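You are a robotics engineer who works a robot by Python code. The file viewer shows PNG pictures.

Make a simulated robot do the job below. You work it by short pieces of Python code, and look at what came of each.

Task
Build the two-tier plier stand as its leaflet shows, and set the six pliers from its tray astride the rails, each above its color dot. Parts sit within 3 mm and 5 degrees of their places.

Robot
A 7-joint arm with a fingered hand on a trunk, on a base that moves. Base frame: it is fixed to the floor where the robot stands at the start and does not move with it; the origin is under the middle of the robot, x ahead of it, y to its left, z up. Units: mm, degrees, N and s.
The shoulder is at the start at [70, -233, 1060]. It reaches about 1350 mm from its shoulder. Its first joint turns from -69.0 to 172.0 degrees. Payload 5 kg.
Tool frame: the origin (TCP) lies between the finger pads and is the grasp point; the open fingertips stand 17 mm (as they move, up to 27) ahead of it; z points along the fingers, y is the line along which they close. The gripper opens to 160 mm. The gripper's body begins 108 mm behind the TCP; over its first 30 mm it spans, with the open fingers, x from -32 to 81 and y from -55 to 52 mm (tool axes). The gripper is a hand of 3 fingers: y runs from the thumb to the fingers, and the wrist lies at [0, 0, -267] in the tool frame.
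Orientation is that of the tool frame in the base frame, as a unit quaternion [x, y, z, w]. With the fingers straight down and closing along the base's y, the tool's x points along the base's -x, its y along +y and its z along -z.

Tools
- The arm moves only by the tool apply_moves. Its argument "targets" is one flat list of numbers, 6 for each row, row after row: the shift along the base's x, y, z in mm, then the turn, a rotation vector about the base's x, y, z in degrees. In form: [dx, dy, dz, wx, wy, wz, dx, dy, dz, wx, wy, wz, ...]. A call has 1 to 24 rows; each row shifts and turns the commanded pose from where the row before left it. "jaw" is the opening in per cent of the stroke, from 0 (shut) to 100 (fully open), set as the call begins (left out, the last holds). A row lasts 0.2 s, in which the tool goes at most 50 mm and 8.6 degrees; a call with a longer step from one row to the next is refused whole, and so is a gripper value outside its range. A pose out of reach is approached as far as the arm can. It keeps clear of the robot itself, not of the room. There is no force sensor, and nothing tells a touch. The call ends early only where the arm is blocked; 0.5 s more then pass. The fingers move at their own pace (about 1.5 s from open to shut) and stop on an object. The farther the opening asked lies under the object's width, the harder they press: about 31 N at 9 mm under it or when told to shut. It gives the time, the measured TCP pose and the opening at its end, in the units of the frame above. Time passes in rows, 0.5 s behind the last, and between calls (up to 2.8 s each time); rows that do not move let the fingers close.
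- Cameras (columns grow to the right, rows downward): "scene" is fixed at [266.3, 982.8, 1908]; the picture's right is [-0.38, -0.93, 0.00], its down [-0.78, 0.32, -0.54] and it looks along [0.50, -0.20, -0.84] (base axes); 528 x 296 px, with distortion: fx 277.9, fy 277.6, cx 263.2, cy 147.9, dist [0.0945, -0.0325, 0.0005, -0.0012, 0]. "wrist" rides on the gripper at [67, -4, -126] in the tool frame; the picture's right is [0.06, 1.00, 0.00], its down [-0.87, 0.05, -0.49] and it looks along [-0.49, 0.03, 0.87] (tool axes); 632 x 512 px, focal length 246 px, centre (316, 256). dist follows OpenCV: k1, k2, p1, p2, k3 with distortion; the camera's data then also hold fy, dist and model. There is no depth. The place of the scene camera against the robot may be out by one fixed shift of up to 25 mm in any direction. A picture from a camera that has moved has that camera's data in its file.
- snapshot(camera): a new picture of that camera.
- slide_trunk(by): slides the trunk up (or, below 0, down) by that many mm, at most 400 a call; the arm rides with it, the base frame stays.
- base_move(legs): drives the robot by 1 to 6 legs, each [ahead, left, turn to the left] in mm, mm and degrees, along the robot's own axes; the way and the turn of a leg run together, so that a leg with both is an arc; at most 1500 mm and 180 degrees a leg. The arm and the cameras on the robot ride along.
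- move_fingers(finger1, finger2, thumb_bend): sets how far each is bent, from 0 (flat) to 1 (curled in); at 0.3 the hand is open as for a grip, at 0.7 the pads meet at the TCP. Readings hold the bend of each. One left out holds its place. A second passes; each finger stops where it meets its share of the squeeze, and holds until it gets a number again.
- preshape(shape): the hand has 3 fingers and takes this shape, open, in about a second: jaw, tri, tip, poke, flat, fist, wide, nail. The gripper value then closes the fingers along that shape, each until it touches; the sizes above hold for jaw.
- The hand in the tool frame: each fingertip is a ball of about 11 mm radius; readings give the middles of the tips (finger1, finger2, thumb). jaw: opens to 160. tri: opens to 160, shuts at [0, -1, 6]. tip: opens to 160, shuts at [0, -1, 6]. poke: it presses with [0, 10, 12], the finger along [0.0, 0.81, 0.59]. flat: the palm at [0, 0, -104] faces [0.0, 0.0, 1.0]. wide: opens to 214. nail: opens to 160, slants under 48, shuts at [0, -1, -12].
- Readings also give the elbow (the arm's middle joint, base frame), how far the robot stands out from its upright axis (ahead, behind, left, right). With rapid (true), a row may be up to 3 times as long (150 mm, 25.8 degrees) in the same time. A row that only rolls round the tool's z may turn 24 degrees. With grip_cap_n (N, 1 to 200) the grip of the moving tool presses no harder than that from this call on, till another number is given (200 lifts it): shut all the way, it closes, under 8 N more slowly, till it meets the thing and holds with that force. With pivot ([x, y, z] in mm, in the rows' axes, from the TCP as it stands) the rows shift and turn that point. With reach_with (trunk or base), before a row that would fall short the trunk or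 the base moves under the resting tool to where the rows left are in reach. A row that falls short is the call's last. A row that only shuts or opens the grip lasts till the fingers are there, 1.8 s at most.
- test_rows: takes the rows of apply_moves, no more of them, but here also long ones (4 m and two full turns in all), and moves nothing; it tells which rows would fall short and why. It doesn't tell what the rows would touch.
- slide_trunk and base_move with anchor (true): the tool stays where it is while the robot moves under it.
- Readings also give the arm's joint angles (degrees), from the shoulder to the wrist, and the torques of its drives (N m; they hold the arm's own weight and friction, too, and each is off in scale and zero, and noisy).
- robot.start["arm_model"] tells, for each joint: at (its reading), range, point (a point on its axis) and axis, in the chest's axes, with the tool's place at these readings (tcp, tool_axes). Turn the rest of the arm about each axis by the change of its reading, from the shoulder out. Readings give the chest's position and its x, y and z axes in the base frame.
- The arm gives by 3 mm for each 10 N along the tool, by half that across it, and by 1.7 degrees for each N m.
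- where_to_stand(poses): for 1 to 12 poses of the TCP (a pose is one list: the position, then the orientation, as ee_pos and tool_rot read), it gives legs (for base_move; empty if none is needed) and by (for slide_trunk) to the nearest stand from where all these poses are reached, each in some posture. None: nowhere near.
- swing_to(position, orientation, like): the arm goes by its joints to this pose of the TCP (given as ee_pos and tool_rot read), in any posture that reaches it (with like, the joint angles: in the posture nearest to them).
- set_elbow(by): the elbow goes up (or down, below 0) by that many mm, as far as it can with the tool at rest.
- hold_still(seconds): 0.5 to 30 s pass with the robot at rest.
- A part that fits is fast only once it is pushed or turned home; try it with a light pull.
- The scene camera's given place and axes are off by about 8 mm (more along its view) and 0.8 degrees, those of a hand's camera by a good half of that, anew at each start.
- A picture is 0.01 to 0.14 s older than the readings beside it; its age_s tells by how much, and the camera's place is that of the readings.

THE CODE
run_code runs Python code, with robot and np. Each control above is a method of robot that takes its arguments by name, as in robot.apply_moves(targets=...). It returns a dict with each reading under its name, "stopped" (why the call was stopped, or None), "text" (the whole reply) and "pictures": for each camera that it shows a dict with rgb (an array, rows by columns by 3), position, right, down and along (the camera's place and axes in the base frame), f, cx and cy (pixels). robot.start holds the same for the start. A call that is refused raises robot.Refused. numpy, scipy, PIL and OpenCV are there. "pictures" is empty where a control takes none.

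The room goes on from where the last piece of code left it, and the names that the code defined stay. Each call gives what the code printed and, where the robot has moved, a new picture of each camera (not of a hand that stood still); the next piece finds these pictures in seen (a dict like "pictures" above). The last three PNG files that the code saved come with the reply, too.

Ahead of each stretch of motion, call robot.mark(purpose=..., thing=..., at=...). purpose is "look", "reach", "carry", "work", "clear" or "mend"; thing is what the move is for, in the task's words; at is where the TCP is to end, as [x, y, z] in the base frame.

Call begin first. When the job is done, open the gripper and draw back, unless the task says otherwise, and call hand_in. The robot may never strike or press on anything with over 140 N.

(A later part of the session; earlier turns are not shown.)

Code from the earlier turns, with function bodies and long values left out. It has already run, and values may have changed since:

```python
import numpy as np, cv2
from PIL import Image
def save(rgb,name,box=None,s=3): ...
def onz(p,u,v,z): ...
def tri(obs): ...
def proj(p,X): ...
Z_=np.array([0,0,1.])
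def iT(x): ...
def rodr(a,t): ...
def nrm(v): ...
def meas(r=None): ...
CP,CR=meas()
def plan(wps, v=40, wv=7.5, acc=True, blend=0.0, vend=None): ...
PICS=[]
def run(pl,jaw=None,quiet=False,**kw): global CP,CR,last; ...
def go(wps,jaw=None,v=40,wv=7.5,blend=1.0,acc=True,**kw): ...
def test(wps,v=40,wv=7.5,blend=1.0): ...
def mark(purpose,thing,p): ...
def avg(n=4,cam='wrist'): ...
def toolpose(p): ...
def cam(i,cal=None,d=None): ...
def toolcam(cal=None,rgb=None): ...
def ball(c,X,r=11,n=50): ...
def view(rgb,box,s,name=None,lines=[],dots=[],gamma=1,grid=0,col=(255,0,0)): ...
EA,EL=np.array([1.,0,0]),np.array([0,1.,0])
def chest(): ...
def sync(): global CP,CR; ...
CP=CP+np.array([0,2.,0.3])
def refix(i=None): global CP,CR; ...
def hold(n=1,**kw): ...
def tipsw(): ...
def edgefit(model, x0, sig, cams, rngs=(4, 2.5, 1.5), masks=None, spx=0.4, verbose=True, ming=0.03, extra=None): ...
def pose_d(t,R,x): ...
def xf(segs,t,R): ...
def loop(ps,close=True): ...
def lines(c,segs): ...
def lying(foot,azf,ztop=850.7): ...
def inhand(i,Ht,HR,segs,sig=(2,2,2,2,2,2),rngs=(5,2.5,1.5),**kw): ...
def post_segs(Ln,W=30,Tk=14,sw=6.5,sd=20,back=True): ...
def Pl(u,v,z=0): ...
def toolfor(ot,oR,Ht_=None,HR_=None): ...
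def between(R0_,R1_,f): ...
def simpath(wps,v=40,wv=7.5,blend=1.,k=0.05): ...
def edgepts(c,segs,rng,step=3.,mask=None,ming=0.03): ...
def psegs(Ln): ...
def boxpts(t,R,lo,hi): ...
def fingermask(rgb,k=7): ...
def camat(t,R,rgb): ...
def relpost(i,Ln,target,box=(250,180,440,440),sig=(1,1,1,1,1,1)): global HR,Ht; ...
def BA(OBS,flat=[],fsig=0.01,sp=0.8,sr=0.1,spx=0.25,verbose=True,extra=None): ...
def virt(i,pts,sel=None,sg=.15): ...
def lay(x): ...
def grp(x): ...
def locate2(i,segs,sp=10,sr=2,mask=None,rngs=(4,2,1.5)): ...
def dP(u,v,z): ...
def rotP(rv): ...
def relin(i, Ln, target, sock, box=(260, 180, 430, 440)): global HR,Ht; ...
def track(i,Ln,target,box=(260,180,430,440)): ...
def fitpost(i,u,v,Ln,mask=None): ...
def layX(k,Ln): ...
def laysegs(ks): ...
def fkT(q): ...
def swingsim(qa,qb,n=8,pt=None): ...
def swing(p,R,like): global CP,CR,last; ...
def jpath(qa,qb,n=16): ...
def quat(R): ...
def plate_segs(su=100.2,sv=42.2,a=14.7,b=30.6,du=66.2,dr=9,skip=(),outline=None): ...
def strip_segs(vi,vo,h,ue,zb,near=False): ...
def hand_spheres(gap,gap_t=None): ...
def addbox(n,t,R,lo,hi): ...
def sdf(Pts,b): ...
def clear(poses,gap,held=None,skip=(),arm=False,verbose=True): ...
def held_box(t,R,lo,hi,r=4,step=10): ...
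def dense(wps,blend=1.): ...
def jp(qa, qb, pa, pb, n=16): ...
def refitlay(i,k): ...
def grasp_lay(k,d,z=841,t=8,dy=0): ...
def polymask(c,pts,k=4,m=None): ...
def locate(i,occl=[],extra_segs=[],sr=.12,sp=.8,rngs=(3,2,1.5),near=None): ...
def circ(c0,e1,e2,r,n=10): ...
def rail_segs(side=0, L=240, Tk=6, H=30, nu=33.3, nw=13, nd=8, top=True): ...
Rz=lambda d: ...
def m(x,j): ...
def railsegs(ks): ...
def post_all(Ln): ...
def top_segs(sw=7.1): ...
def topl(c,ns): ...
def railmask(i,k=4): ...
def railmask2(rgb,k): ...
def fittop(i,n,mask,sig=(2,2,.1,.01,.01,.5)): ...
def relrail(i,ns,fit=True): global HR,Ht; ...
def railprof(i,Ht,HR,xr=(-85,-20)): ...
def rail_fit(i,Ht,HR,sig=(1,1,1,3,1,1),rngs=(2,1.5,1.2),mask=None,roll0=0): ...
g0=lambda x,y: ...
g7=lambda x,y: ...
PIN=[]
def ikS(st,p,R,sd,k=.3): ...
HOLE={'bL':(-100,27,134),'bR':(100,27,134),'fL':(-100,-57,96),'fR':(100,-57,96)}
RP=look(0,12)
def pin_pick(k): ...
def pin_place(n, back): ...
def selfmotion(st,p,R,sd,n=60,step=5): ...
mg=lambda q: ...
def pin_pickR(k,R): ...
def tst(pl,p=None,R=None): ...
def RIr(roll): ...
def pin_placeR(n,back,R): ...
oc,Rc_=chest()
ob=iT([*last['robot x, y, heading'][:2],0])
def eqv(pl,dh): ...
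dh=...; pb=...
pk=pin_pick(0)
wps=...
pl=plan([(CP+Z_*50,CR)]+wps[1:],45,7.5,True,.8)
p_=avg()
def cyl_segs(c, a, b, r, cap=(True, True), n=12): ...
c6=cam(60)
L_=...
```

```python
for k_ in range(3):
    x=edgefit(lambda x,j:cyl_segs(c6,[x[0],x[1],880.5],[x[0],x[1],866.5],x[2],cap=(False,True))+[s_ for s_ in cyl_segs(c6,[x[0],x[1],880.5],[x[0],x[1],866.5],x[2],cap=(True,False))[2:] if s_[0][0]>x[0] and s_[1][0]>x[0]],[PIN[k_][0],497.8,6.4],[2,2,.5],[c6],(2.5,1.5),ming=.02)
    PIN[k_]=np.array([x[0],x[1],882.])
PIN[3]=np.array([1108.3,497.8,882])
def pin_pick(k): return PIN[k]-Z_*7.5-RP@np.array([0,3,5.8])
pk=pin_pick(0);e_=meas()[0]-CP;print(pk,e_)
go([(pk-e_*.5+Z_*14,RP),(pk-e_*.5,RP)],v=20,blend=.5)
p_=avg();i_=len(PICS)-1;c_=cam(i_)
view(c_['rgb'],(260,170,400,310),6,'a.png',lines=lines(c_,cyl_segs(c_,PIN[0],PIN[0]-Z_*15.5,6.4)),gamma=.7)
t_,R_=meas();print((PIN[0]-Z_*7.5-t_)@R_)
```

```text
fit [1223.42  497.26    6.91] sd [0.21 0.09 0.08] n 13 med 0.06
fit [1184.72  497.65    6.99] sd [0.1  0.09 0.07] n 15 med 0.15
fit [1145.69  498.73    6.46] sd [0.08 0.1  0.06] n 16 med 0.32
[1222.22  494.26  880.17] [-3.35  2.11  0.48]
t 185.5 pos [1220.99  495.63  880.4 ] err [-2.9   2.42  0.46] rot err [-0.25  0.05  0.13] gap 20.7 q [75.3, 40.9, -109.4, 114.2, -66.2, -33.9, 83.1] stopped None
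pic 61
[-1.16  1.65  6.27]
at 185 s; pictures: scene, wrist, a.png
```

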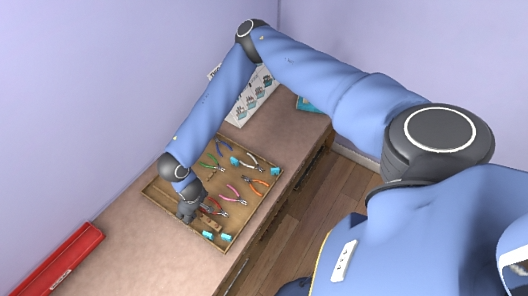

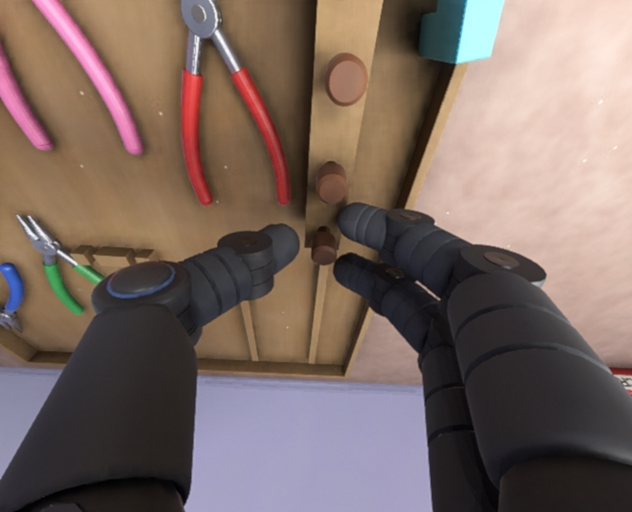

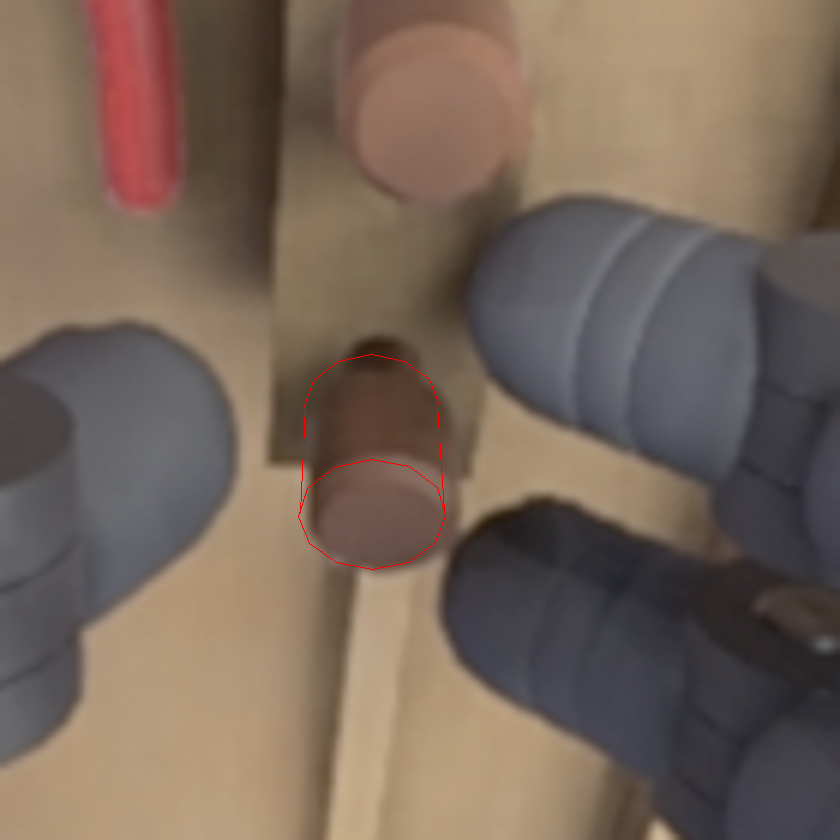

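```python
run([(CP+EA*1.2,CR)]*1,jaw=0,grip_cap_n=10)
hold(1)
p_=avg();i_=len(PICS)-1;c_=cam(i_)
view(c_['rgb'],(260,170,400,310),6,'a.png',gamma=.7)
print(last['fingertips'],last['bend'],last['joint torques'])
```

```text
t 186.1 pos [1222.68  495.44  882.1 ] err [-2.41  2.23  2.16] rot err [-0.17 -0.1   0.14] gap 10.5 q [75.5, 41.1, -109.2, 114.2, -66.2, -33.7, 83.0] stopped None
t 186.9 pos [1223.61  494.67  881.6 ] err [-1.48  1.47  1.66] rot err [-0.17 -0.1   0.14] gap 4.5 q [75.5, 41.0, -109.2, 114.1, -66.2, -33.7, 82.9] stopped None
pic 62
[[15.4, 16.6, 5.4], [-15.0, 8.2, 4.9], [-0.5, -12.1, 5.4]] [0.67, 0.71, 0.7] [39.41, 2.29, 14.92, 6.69, 1.23, -0.78, 0.03]
at 187 s; pictures: scene, wrist, a.png
```

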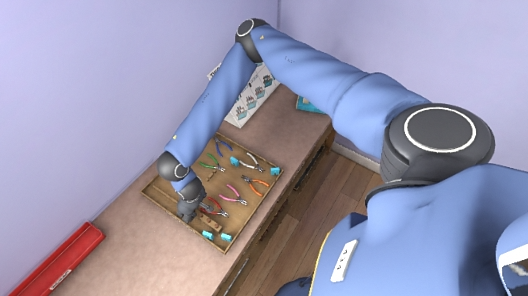

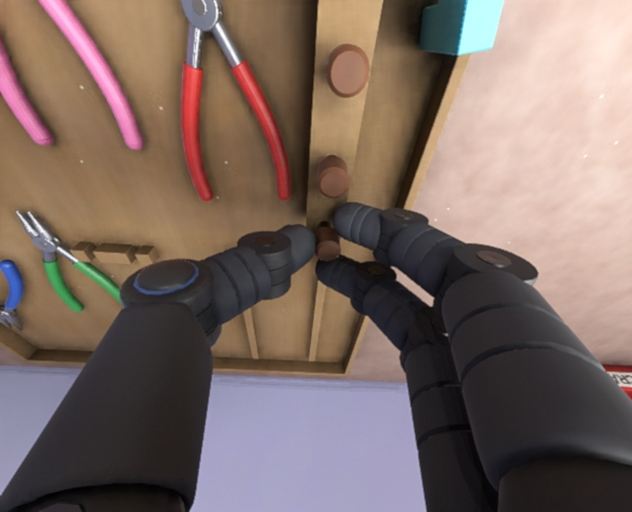

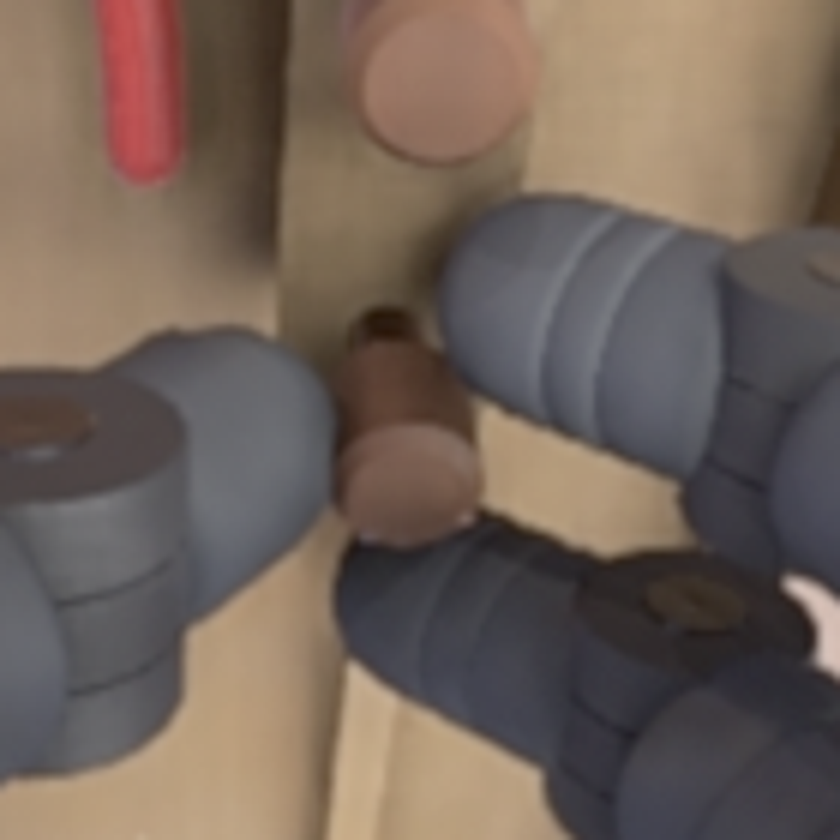

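```python
mark('carry','a pin',pin_placeR('fL',5,RIr(-20)))
go([(CP+Z_*60,CR)],v=16)
p_=avg();i_=len(PICS)-1;c_=cam(i_)
view(c_['rgb'],(270,160,390,290),7,'a.png',gamma=.7,grid=10)
print(last['fingertips'],last['bend'],last['joint torques'])
```

```text
t 188.6 pos [1224.62  495.43  942.4 ] err [-0.47  2.23  2.46] rot err [-0.17 -0.1   0.14] gap 0.0 q [80.1, 42.0, -107.7, 118.8, -71.5, -30.3, 87.8] stopped None
pic 63
[[14.7, 10.0, 4.3], [-14.9, 7.0, 5.2], [-0.4, -5.5, 2.4]] [0.71, 0.71, 0.71] [39.64, 1.22, 14.65, 4.37, 0.45, -0.66, 0.16]
at 189 s; pictures: scene, wrist, a.png
```

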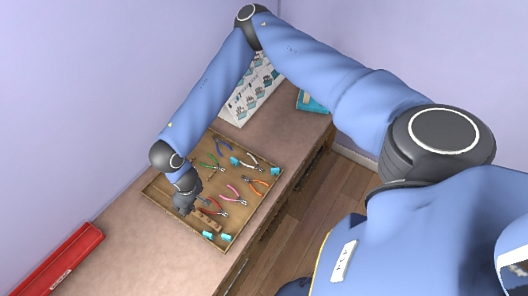

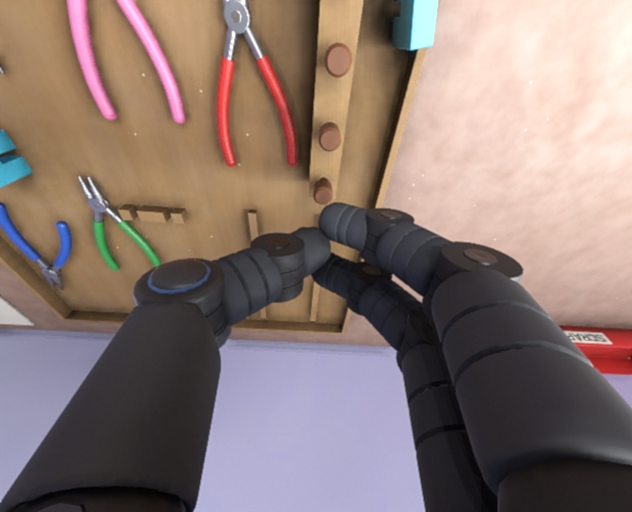

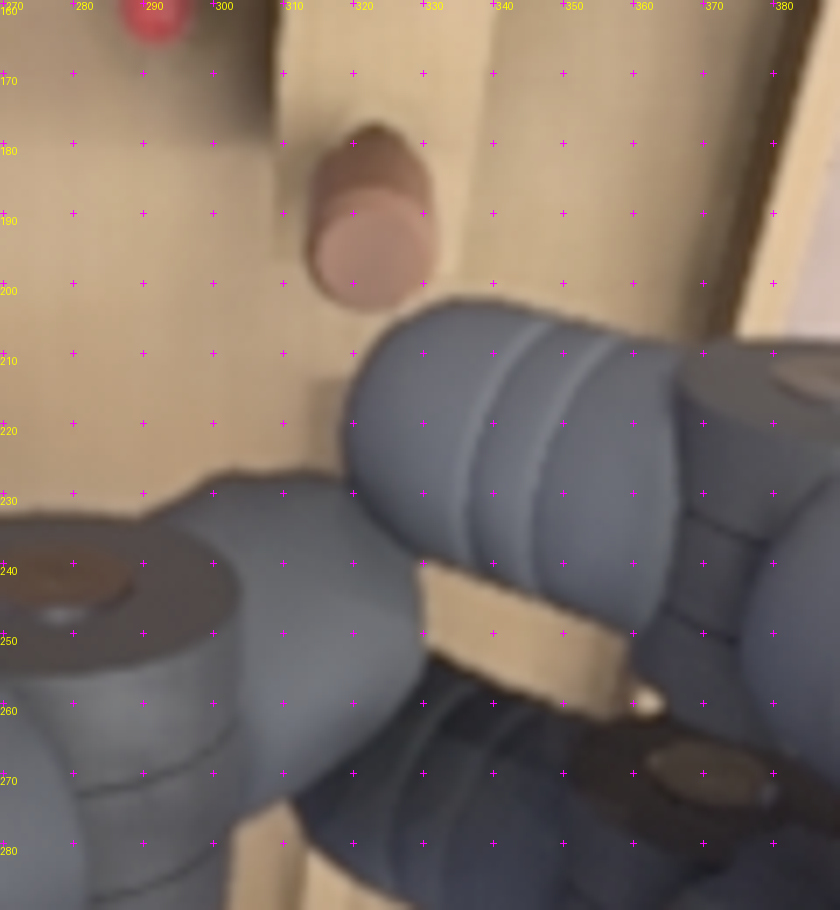

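```python
def head_segs(c,top,d,r=6.5,ch=1.3,L=15.5):
    top=np.array(top,float);a=top+d*ch;b=top+d*L
    s_=cyl_segs(c,a,b,r,cap=(False,True),n=24)
    w=c['position']-a;w=nrm(w-d*(w@d))
    s_+=[q for q in cyl_segs(c,a,b,r,cap=(True,False),n=24)[2:] if abs(nrm(q[0]-a)@w)<.35 or (q[0]-a)@w<0 and False]
    s_+=[q for q in cyl_segs(c,top,b,r-ch,cap=(True,False),n=24)[2:] if (q[0]-top)@w>0 and (q[1]-top)@w>0]
    return s_
cs=[cam(i) for i in(60,61,62,63)]
ims=[]
for c_ in cs:
    u,v=proj(c_,PIN[0]-Z_*8)[0].round().astype(int);ims.append(view(c_['rgb'],(u-22,v-28,u+22,v+28),9,gamma=.55,grid=10))
Image.fromarray(np.hstack(ims)).save('a.png')
ims=[]
for c_ in cs:
    u,v=proj(c_,PIN[1]-Z_*8)[0].round().astype(int);ims.append(view(c_['rgb'],(u-22,v-28,u+22,v+28),9,gamma=.55,grid=10))
Image.fromarray(np.hstack(ims)).save('b.png')
ims=[]
for c_ in cs:
    u,v=proj(c_,PIN[2]-Z_*8)[0].round().astype(int);ims.append(view(c_['rgb'],(u-22,v-28,u+22,v+28),9,gamma=.55,grid=10))
Image.fromarray(np.hstack(ims)).save('c.png')
print([c_['position'] for c_ in cs])
```

```text
[array([1125.49,  491.9 , 1021.94]), array([1136.48,  489.9 ,  980.41]), array([1139.15,  489.06,  981.75]), array([1139.01,  489.  , 1041.62])]
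at 189 s; pictures: a.png, b.png, c.png
```

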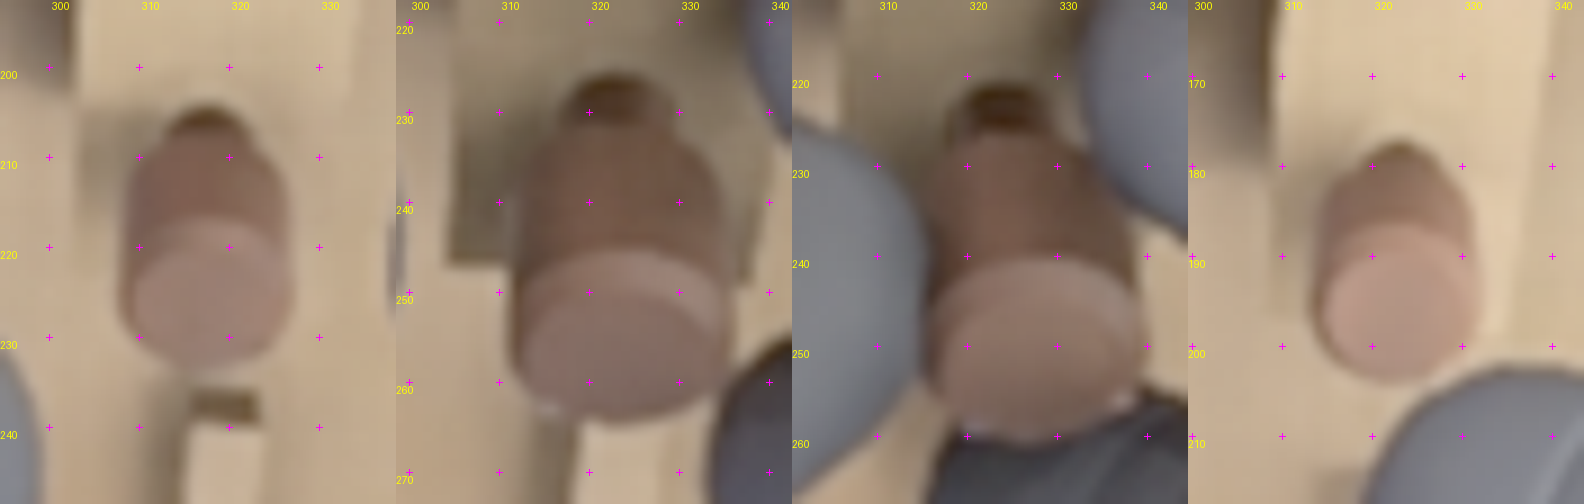

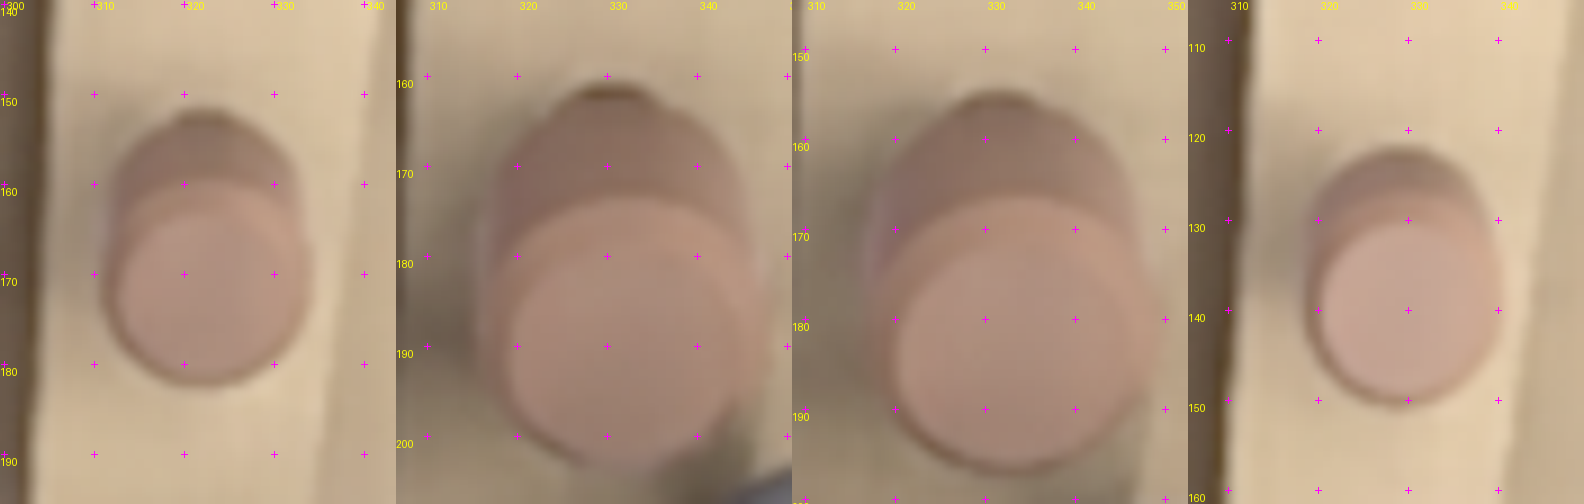

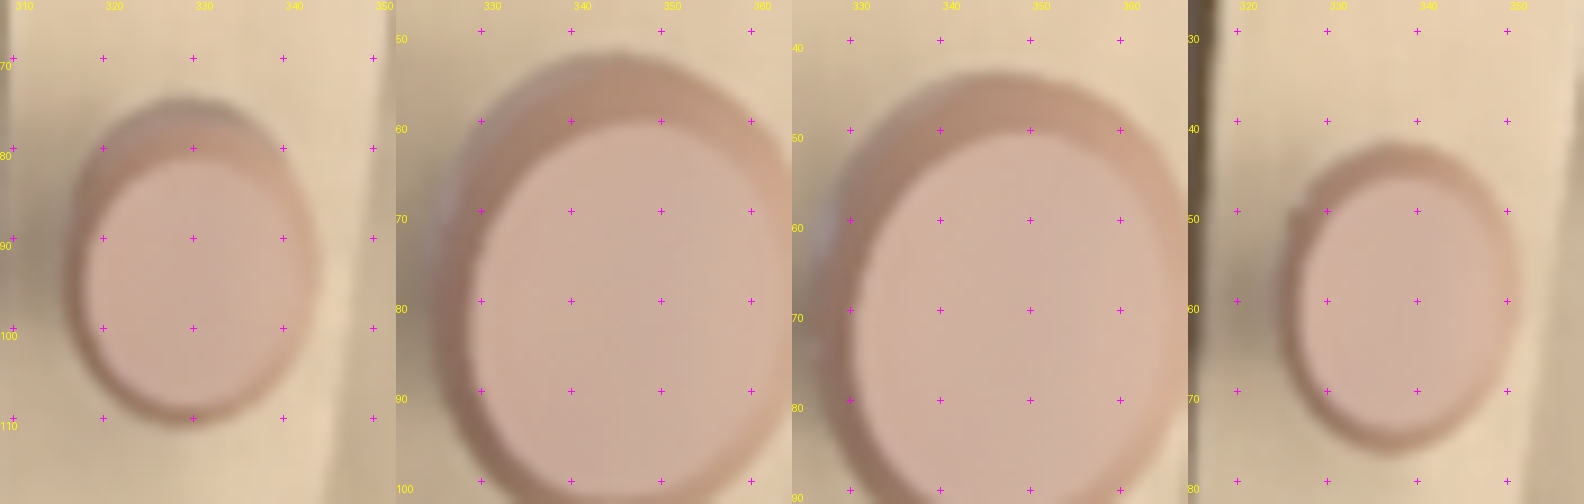

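```python
obs={0:[(317.5,226),(323,257),(327,253),(322.3,196.5)],1:[(322,172.3),(332,191.3),(333.3,183.8),(328.7,140.2)],2:[(329.3,95),(346,80.5),(346.7,72),(337.3,60.3)]}
for k_,o_ in obs.items():
    print(k_,tri([(c_,*uv) for c_,uv in zip(cs,o_)]),[onz(c_,*uv,882).round(1)[:2].tolist() for c_,uv in zip(cs,o_)])
# size check: top-face widths in px vs distance
for k_,ws in{1:[19.5,26,26,18.3],2:[22.6,33,33,21]}.items():
    print([round(w_*((np.array([*PIN[k_][:2],882])-c_['position'])@c_['along'])/c_['f'],2) for w_,c_ in zip(ws,cs)])
t_,R_=toolpose(PICS[62]);print(t_,PICS[62]['tips'],t_+PICS[62]['tips']@R_.T)
c_=cs[2];tc=toolcam(rgb=c_['rgb'])
view(c_['rgb'],(270,190,390,300),8,'a.png',gamma=.55,lines=[ball(tc,x_,11) for x_ in PICS[62]['tips']])
c_=cs[3];view(c_['rgb'],(270,190,390,300),8,'b.png',gamma=.55,lines=[ball(tc,x_,11) for x_ in PICS[63]['tips']])
```

```text
0 (array([1221.18,  497.78,  885.97]), [1.4, 0.2, 1.4, 1.0]) [[1222.4, 497.4], [1224.4, 498.1], [1225.5, 499.4], [1224.2, 497.4]]
1 (array([1184.98,  498.09,  883.39]), [1.3, 0.7, 0.3, 0.6]) [[1184.3, 497.4], [1186.0, 498.8], [1186.0, 498.4], [1186.0, 498.2]]
2 (array([1147.41,  499.02,  875.18]), [1.0, 0.8, 0.3, 0.4]) [[1146.0, 497.8], [1146.5, 499.2], [1147.1, 498.4], [1147.5, 498.7]]
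[np.float64(11.43), np.float64(11.19), np.float64(11.11), np.float64(11.15)]
[np.float64(10.87), np.float64(10.74), np.float64(10.63), np.float64(10.59)]
[1223.82  494.49  881.83] [[ 15.4  16.6   5.4]
 [-15.    8.2   4.9]
 [ -0.5 -12.1   5.4]] [[1209.82  511.03  873.31]
 [1239.48  502.74  880.14]
 [1225.47  482.39  876.67]]
at 189 s; pictures: a.png, b.png
```

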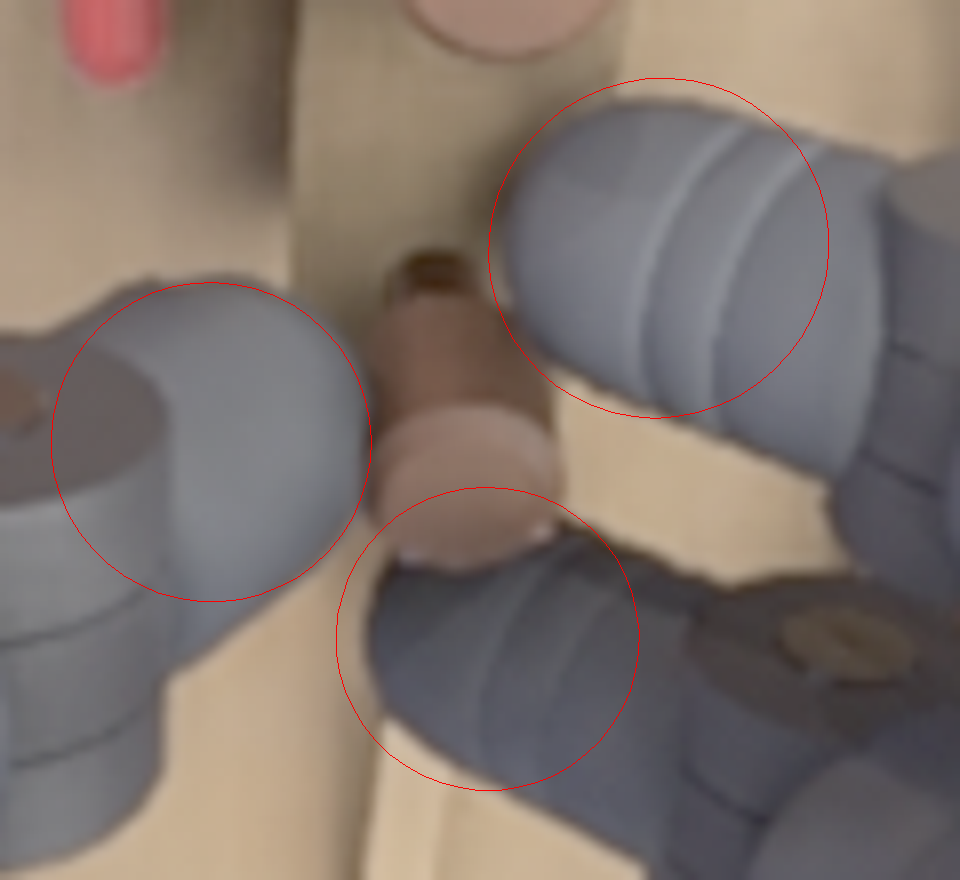

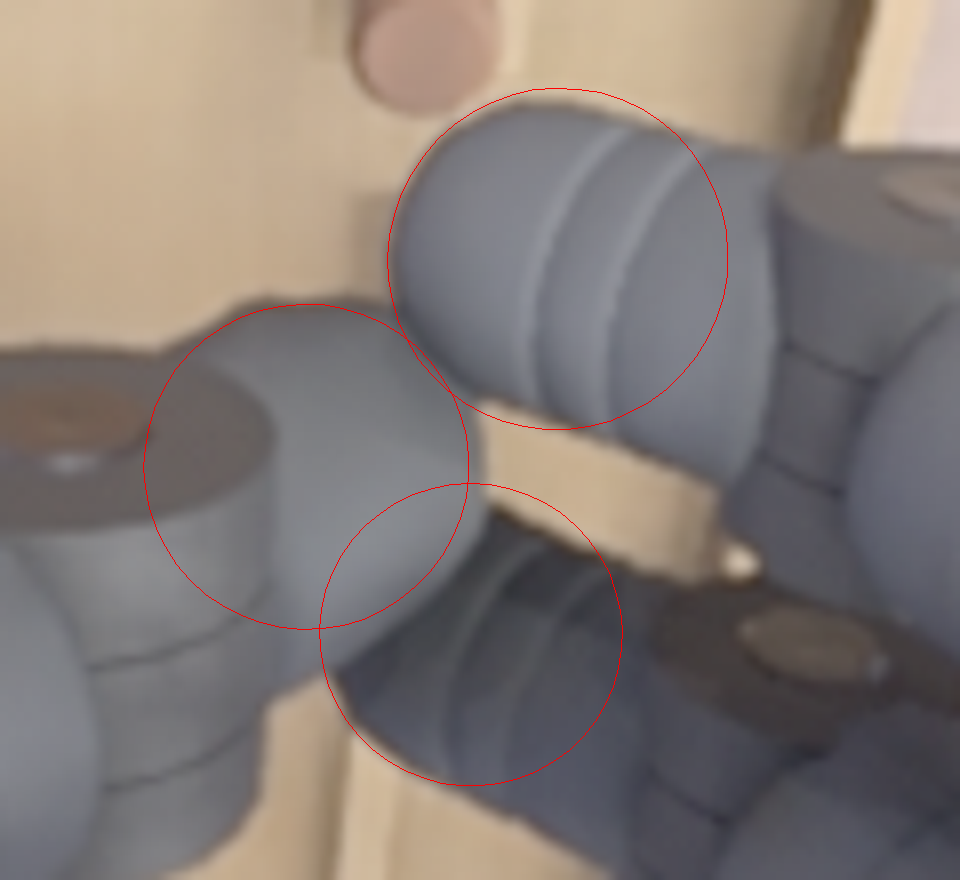

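```python
mark('mend','a pin',pin_pick(0))
last=robot.preshape(shape='tip');print(last['fingertips'],last['bend'],last['finger_gap'])
run([(CP-Z_*k_*4,CR) for k_ in range(1,7)],jaw=15)
print(last['fingertips'],last['bend'],last['finger_gap'])
p_=avg();save(p_['rgb'],'a.png',s=2)
```

```text
[[14.7, 86.8, 8.0], [-15.3, 80.4, 9.9], [-0.2, -86.7, 7.6]] [0.32, 0.34, 0.32] 160.0
t 191.2 pos [1223.49  494.51  918.3 ] err [-1.6   1.3   2.36] rot err [-0.04 -0.02  0.26] gap 62.9 q [78.1, 41.7, -108.1, 117.1, -69.8, -31.8, 86.1] stopped None
[[14.6, 35.2, 6.3], [-15.5, 34.8, 6.5], [0.3, -50.4, 5.6]] [0.58, 0.58, 0.51] 62.9
pic 64
at 192 s; pictures: scene, wrist, a.png
```

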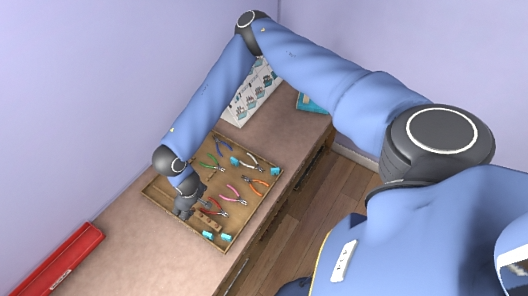

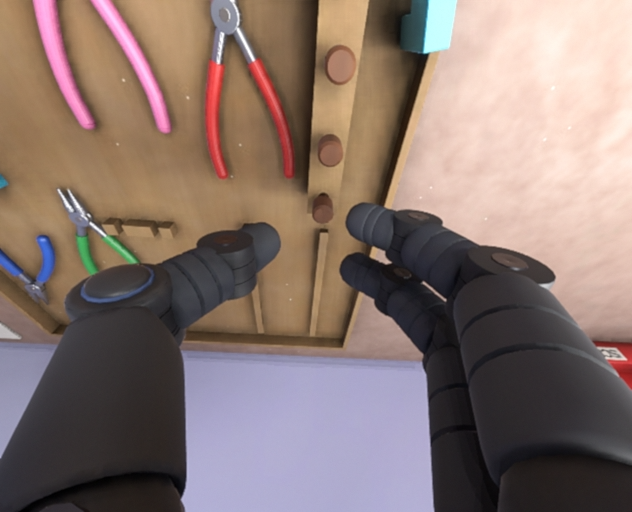

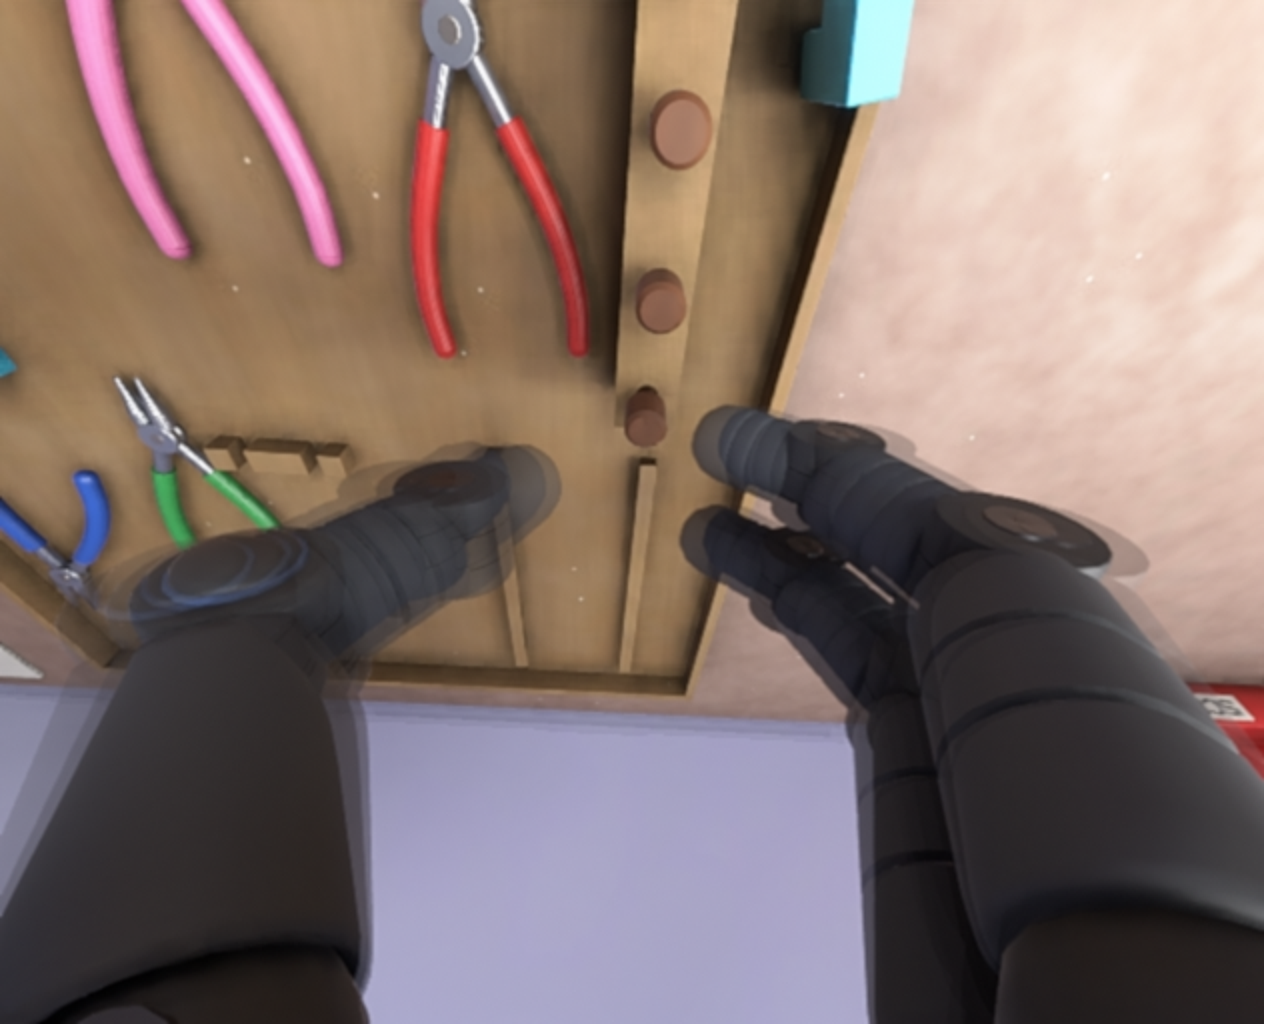

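```python
al=np.radians(26.8);ELL=np.array([-np.sin(al),np.cos(al),0]);NT=np.array([np.cos(al),np.sin(al),0])
def pinframe(th):
    th=np.radians(th);d=NT*np.sin(th)+Z_*np.cos(th);return np.stack([np.cross(ELL,d),ELL,d],1)
PF=pinframe(12);PG=np.array([-7.9,0.4,5.6])
def pickR(az,PF_=None):
    a_=np.radians(az+180-26.8);n_=np.array([np.cos(a_),np.sin(a_),0]);W=np.stack([n_,np.cross(-Z_,n_),-Z_],1);return W@(PF if PF_ is None else PF_).T
def pickP(k,R): return PIN[k]-Z_*7-R@PG
PIN[0]=np.array([1224.2,497.8,882]);PIN[1]=np.array([1186,498.3,882]);PIN[2]=np.array([1147.2,498.7,882]);PIN[3]=np.array([1109.3,498.5,882])
R_=pickR(0);print(R_.round(2),pickP(0,R_))
e_=meas()[0]-CP
for tp in([15,20,6],[-15,20,6],[0,-22,5]): print(pickP(0,R_)+R_@np.array(tp))
go([(pickP(0,R_)-e_+Z_*18,R_),(pickP(0,R_)-e_,R_)],v=16,blend=.5,jaw=12,grip_cap_n=16)
p_=avg();i_=len(PICS)-1;c_=cam(i_)
t_,R_=meas();print((PIN[0]-Z_*7-t_)@R_,last['fingertips'],last['bend'])
view(c_['rgb'],(260,180,400,320),6,'a.png',lines=lines(c_,cyl_segs(c_,PIN[0]-Z_*1,PIN[0]-Z_*15.5,6.5)),gamma=.7,grid=10)
```

```text
[[-0.98  0.01  0.19]
 [-0.01  1.   -0.09]
 [-0.19 -0.09 -0.98]] [1215.39  497.86  879.05]
[1201.95  517.07  868.52]
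[1231.42  517.34  874.09]
[1216.13  475.49  876.22]
t 193.1 pos [1214.82  498.67  878.8 ] err [-2.17  2.11  2.12] rot err [ 0.08 -0.25 -0.08] gap 18.6 q [79.2, 35.4, -114.5, 112.9, -70.4, -31.0, 90.7] stopped None
pic 65
[-8.48 -0.41  5.57] [[15.0, 18.7, 5.5], [-14.7, 21.0, 6.4], [-0.9, -22.5, 4.8]] [0.66, 0.65, 0.65]
at 193 s; pictures: scene, wrist, a.png
```

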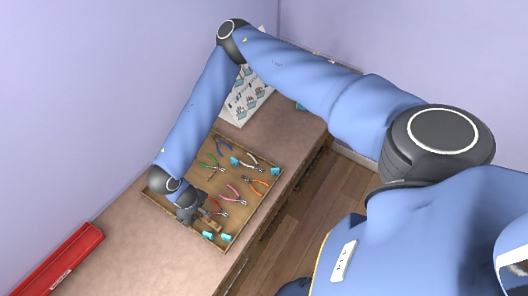

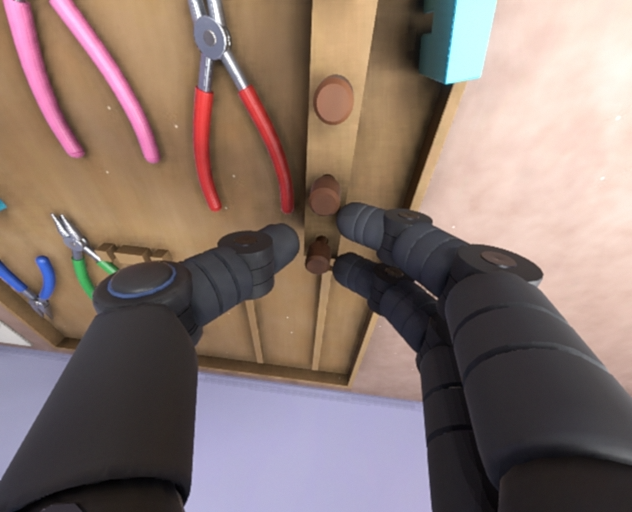

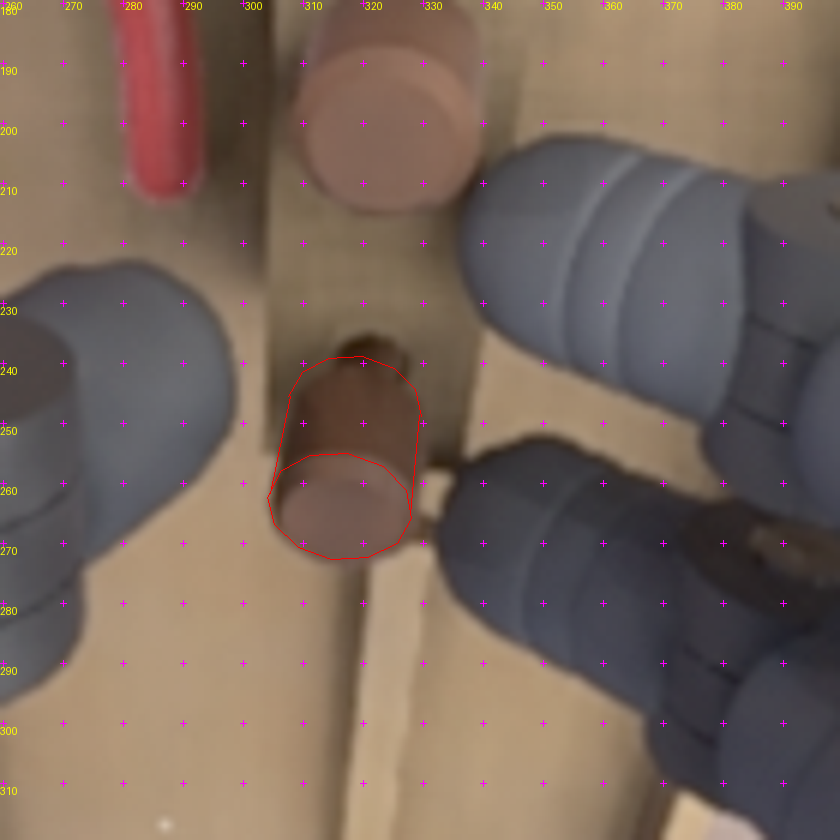

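```python
last=robot.move_fingers(finger2=0.705,thumb_bend=0.705)
print(last['fingertips'],last['bend'],last['finger_gap'],last['joint torques'],meas()[0])
p_=avg();i_=len(PICS)-1;c_=cam(i_)
view(c_['rgb'],(260,180,400,320),6,'a.png',lines=lines(c_,cyl_segs(c_,PIN[0]-Z_*1,PIN[0]-Z_*15.5,6.5)),gamma=.7,grid=10)
```

```text
[[15.0, 18.7, 5.5], [-15.7, 15.5, 8.2], [0.1, -11.8, 5.5]] [0.66, 0.67, 0.7] 19.8 [40.38, 0.3, 14.46, 5.07, 0.81, -0.73, 0.11] [1215.04  498.64  879.2 ]
pic 66
at 194 s; pictures: scene, wrist, a.png
```

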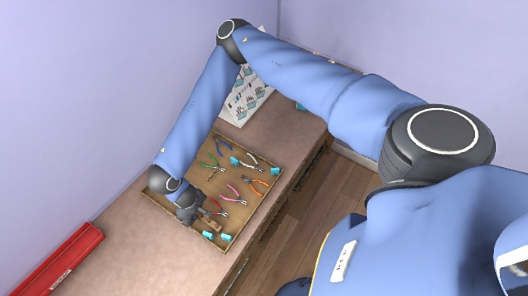

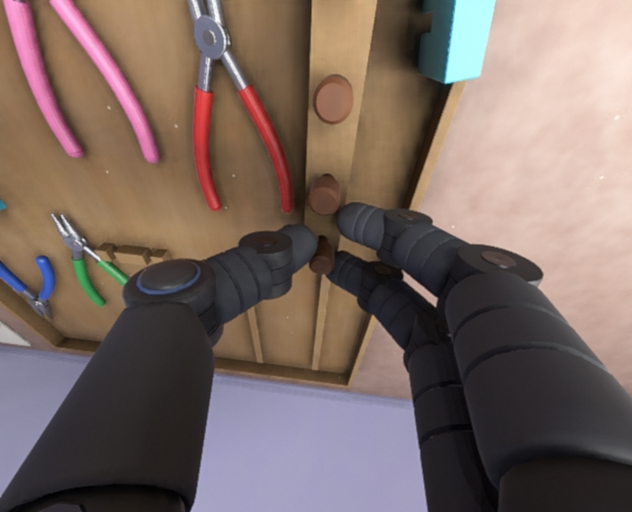

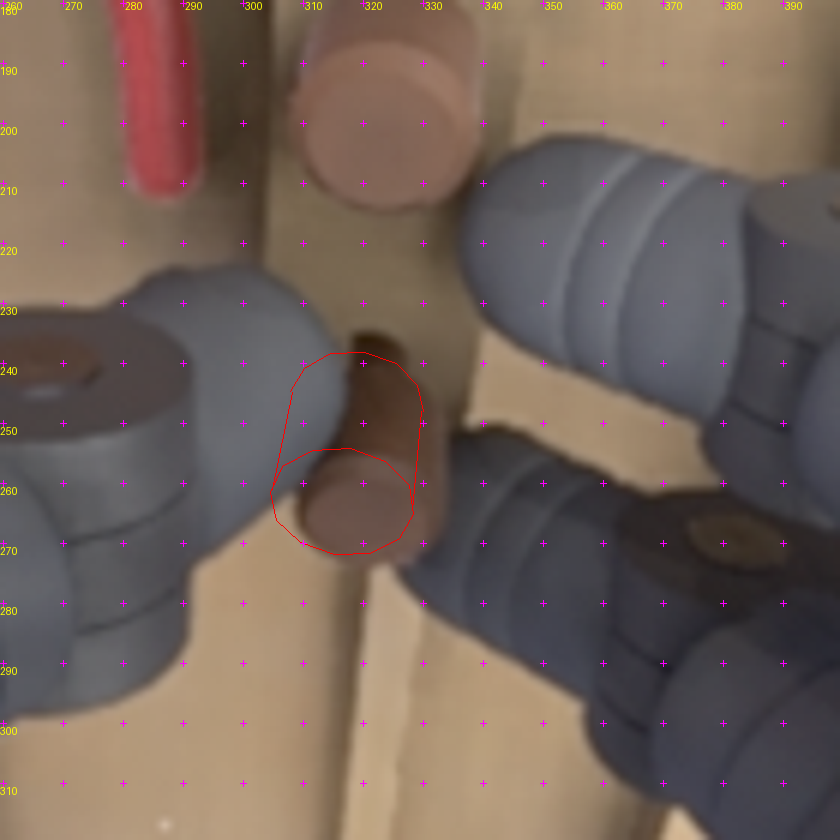

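```python
mark('carry','a pin',pin_placeR('fL',5,RIr(-20)))
y_=CR[:,1].copy();y_[2]=0
run([(CP-y_*2+Z_*z_,CR) for z_ in(2,7,14,22,30,38,46,52)])
print(last['fingertips'],last['bend'])
p_=avg();i_=len(PICS)-1;c_=cam(i_)
view(c_['rgb'],(270,170,390,300),7,'a.png',gamma=.7,grid=10)
```

```text
t 196.4 pos [1215.4   496.69  930.3 ] err [-1.57  2.12  1.62] rot err [ 0.04 -0.   -0.09] gap 19.0 q [85.2, 35.5, -116.6, 116.7, -71.5, -26.9, 94.1] stopped None
[[15.0, 18.7, 5.5], [-15.5, 15.8, 9.0], [0.1, -10.5, 4.9]] [0.66, 0.67, 0.7]
pic 67
at 196 s; pictures: scene, wrist, a.png
```

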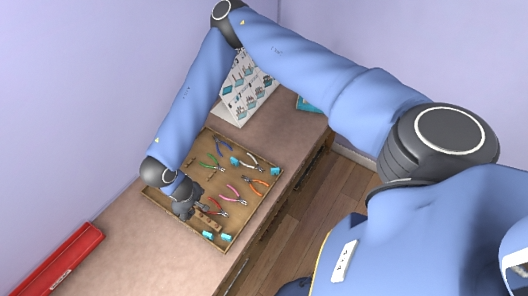

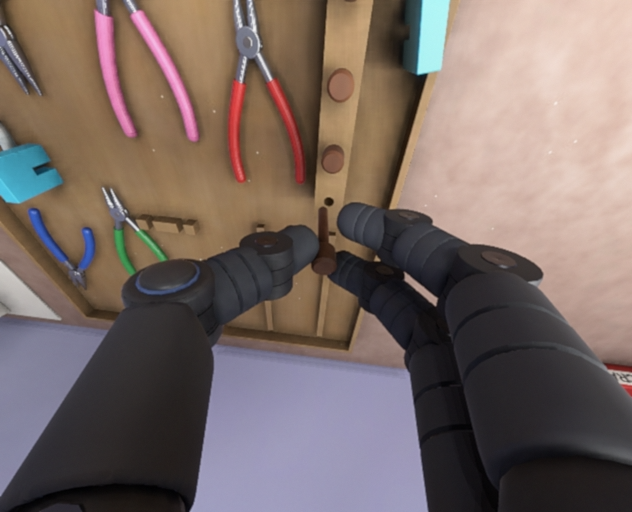

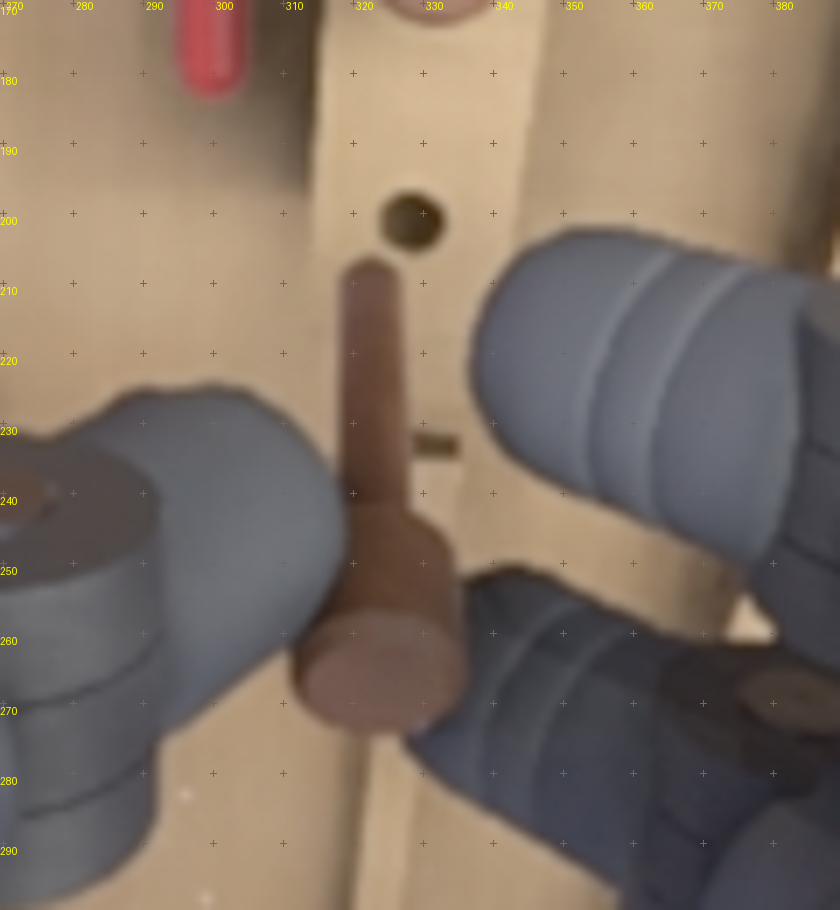

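```python
PD_=dict(rh=6.5,Lh=15.5,rs=3.1,L=54.,ch=1.1)
def pin_segs(c,top,d,L=None,rh=None,rs=None,Lh=None,tip=True,upto=None):
    L=L or PD_['L'];rh=rh or PD_['rh'];rs=rs or PD_['rs'];Lh=Lh or PD_['Lh'];ch=PD_['ch']
    top=np.array(top,float);d=nrm(d);w=c['position']-top;w=nrm(w-d*(w@d));s_=np.cross(d,w)
    out=cyl_segs(c,top+d*ch,top+d*Lh,rh,cap=(False,False))
    arc=lambda e,r,a0,a1,n:loop([e+r*(w*np.cos(t)+s_*np.sin(t)) for t in np.radians(np.linspace(a0,a1,n+1))],False)
    out+=arc(top+d*Lh,rh,35,80,1)+arc(top+d*Lh,rh,-80,-35,1)
    out+=arc(top+d*ch,rh*1.02,-75,75,4)+arc(top,(rh-ch)*1.02,120,240,3)
    out+=cyl_segs(c,top+d*(Lh+8),top+d*((upto or L)-2),rs,cap=(False,False))
    if tip: out+=arc(top+d*L,(rs-.8)*1.05,-40,40,1)
    return out
def dirx(d0,x): 
    e1=nrm(np.cross([0,1,0],d0));e2=np.cross(d0,e1);return nrm(d0+np.radians(x[0])*e1+np.radians(x[1])*e2)
tc=toolcam(rgb=PICS[67]['rgb']);d0=PF[:,2]
top0=np.array([-9.3,3,5.6])-d0*7
x=edgefit(lambda x,j:pin_segs(tc,top0+x[:3],dirx(d0,x[3:5]),x[5],x[6],x[7],x[8]),[0,0,0,0,-3,54,6.5,3.1,15.5],[2,2,.7,1.5,5,5,.3,.3,1.5],[tc],(4,2.5,1.5),ming=.015)
HT=top0+x[:3];HD=dirx(d0,x[3:5]);print(HT,HD,HT+HD*x[5])
view(tc['rgb'],(290,190,360,290),9,'a.png',gamma=.6,lines=lines(tc,pin_segs(tc,HT,HD,*x[5:])),dots=[edgefit.E[0][:,1:]])
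```

```text
fit [ 0.49  1.24 -0.18 -0.03 -5.2  54.    6.98  3.4  15.49] sd [0.43 0.12 0.68 1.08 0.21 5.   0.09 0.08 0.63] n 33 med 0.17
[-10.11   3.58  -1.42] [0.19 0.   0.98] [-0.07  3.76 51.63]
at 196 s; pictures: a.png
```

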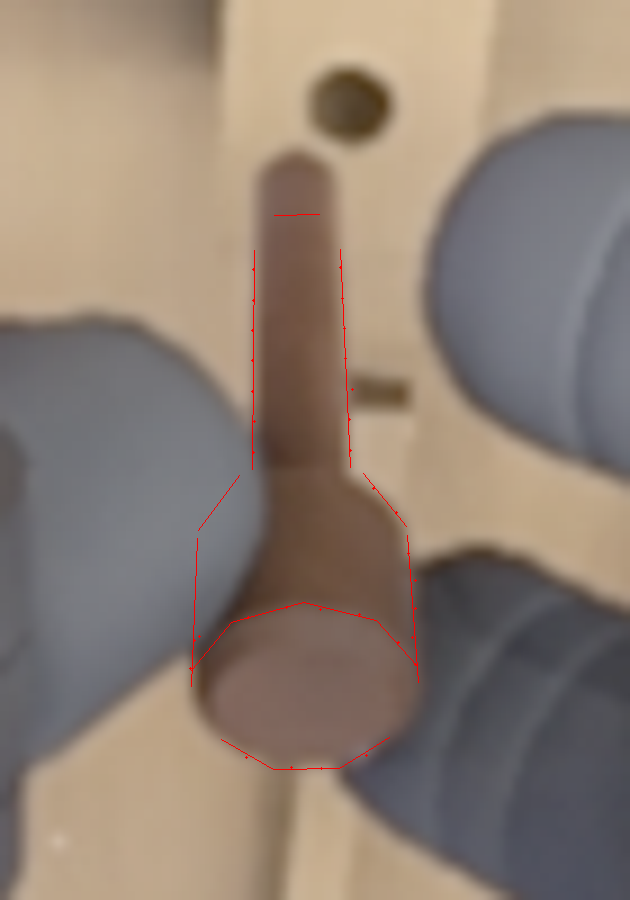

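```python
go([(CP+np.array([-30,-10,55]),CR)],v=35)
last=robot.base_move(legs=[[0,0,-38]]);sync();print(CP,last['robot x, y, heading'],last['joint angles'],last['stopped'],last['fingertips'])
p_=avg();i_=len(PICS)-1;tc=toolcam(rgb=p_['rgb'])
view(tc['rgb'],(290,190,360,290),9,'a.png',gamma=.6,lines=lines(tc,pin_segs(tc,HT,HD,62,7,3.4,15.5)))
save(p_['rgb'],'b.png',s=2)
```

```text
t 197.6 pos [1185.75  486.29  984.3 ] err [-1.22  1.72  0.62] rot err [ 0.18  0.07 -0.08] gap 19.0 q [90.7, 36.0, -119.0, 123.9, -73.0, -24.9, 100.3] stopped None
[1014.42  113.43  983.  ] [149.4, 767.4, 9.5] [90.7, 35.9, -118.9, 123.8, -73.0, -24.8, 100.2] None [[16.0, 20.8, 5.8], [-15.5, 15.8, 9.0], [0.1, -10.5, 4.9]]
pic 68
at 200 s; pictures: scene, wrist, a.png, b.png
```

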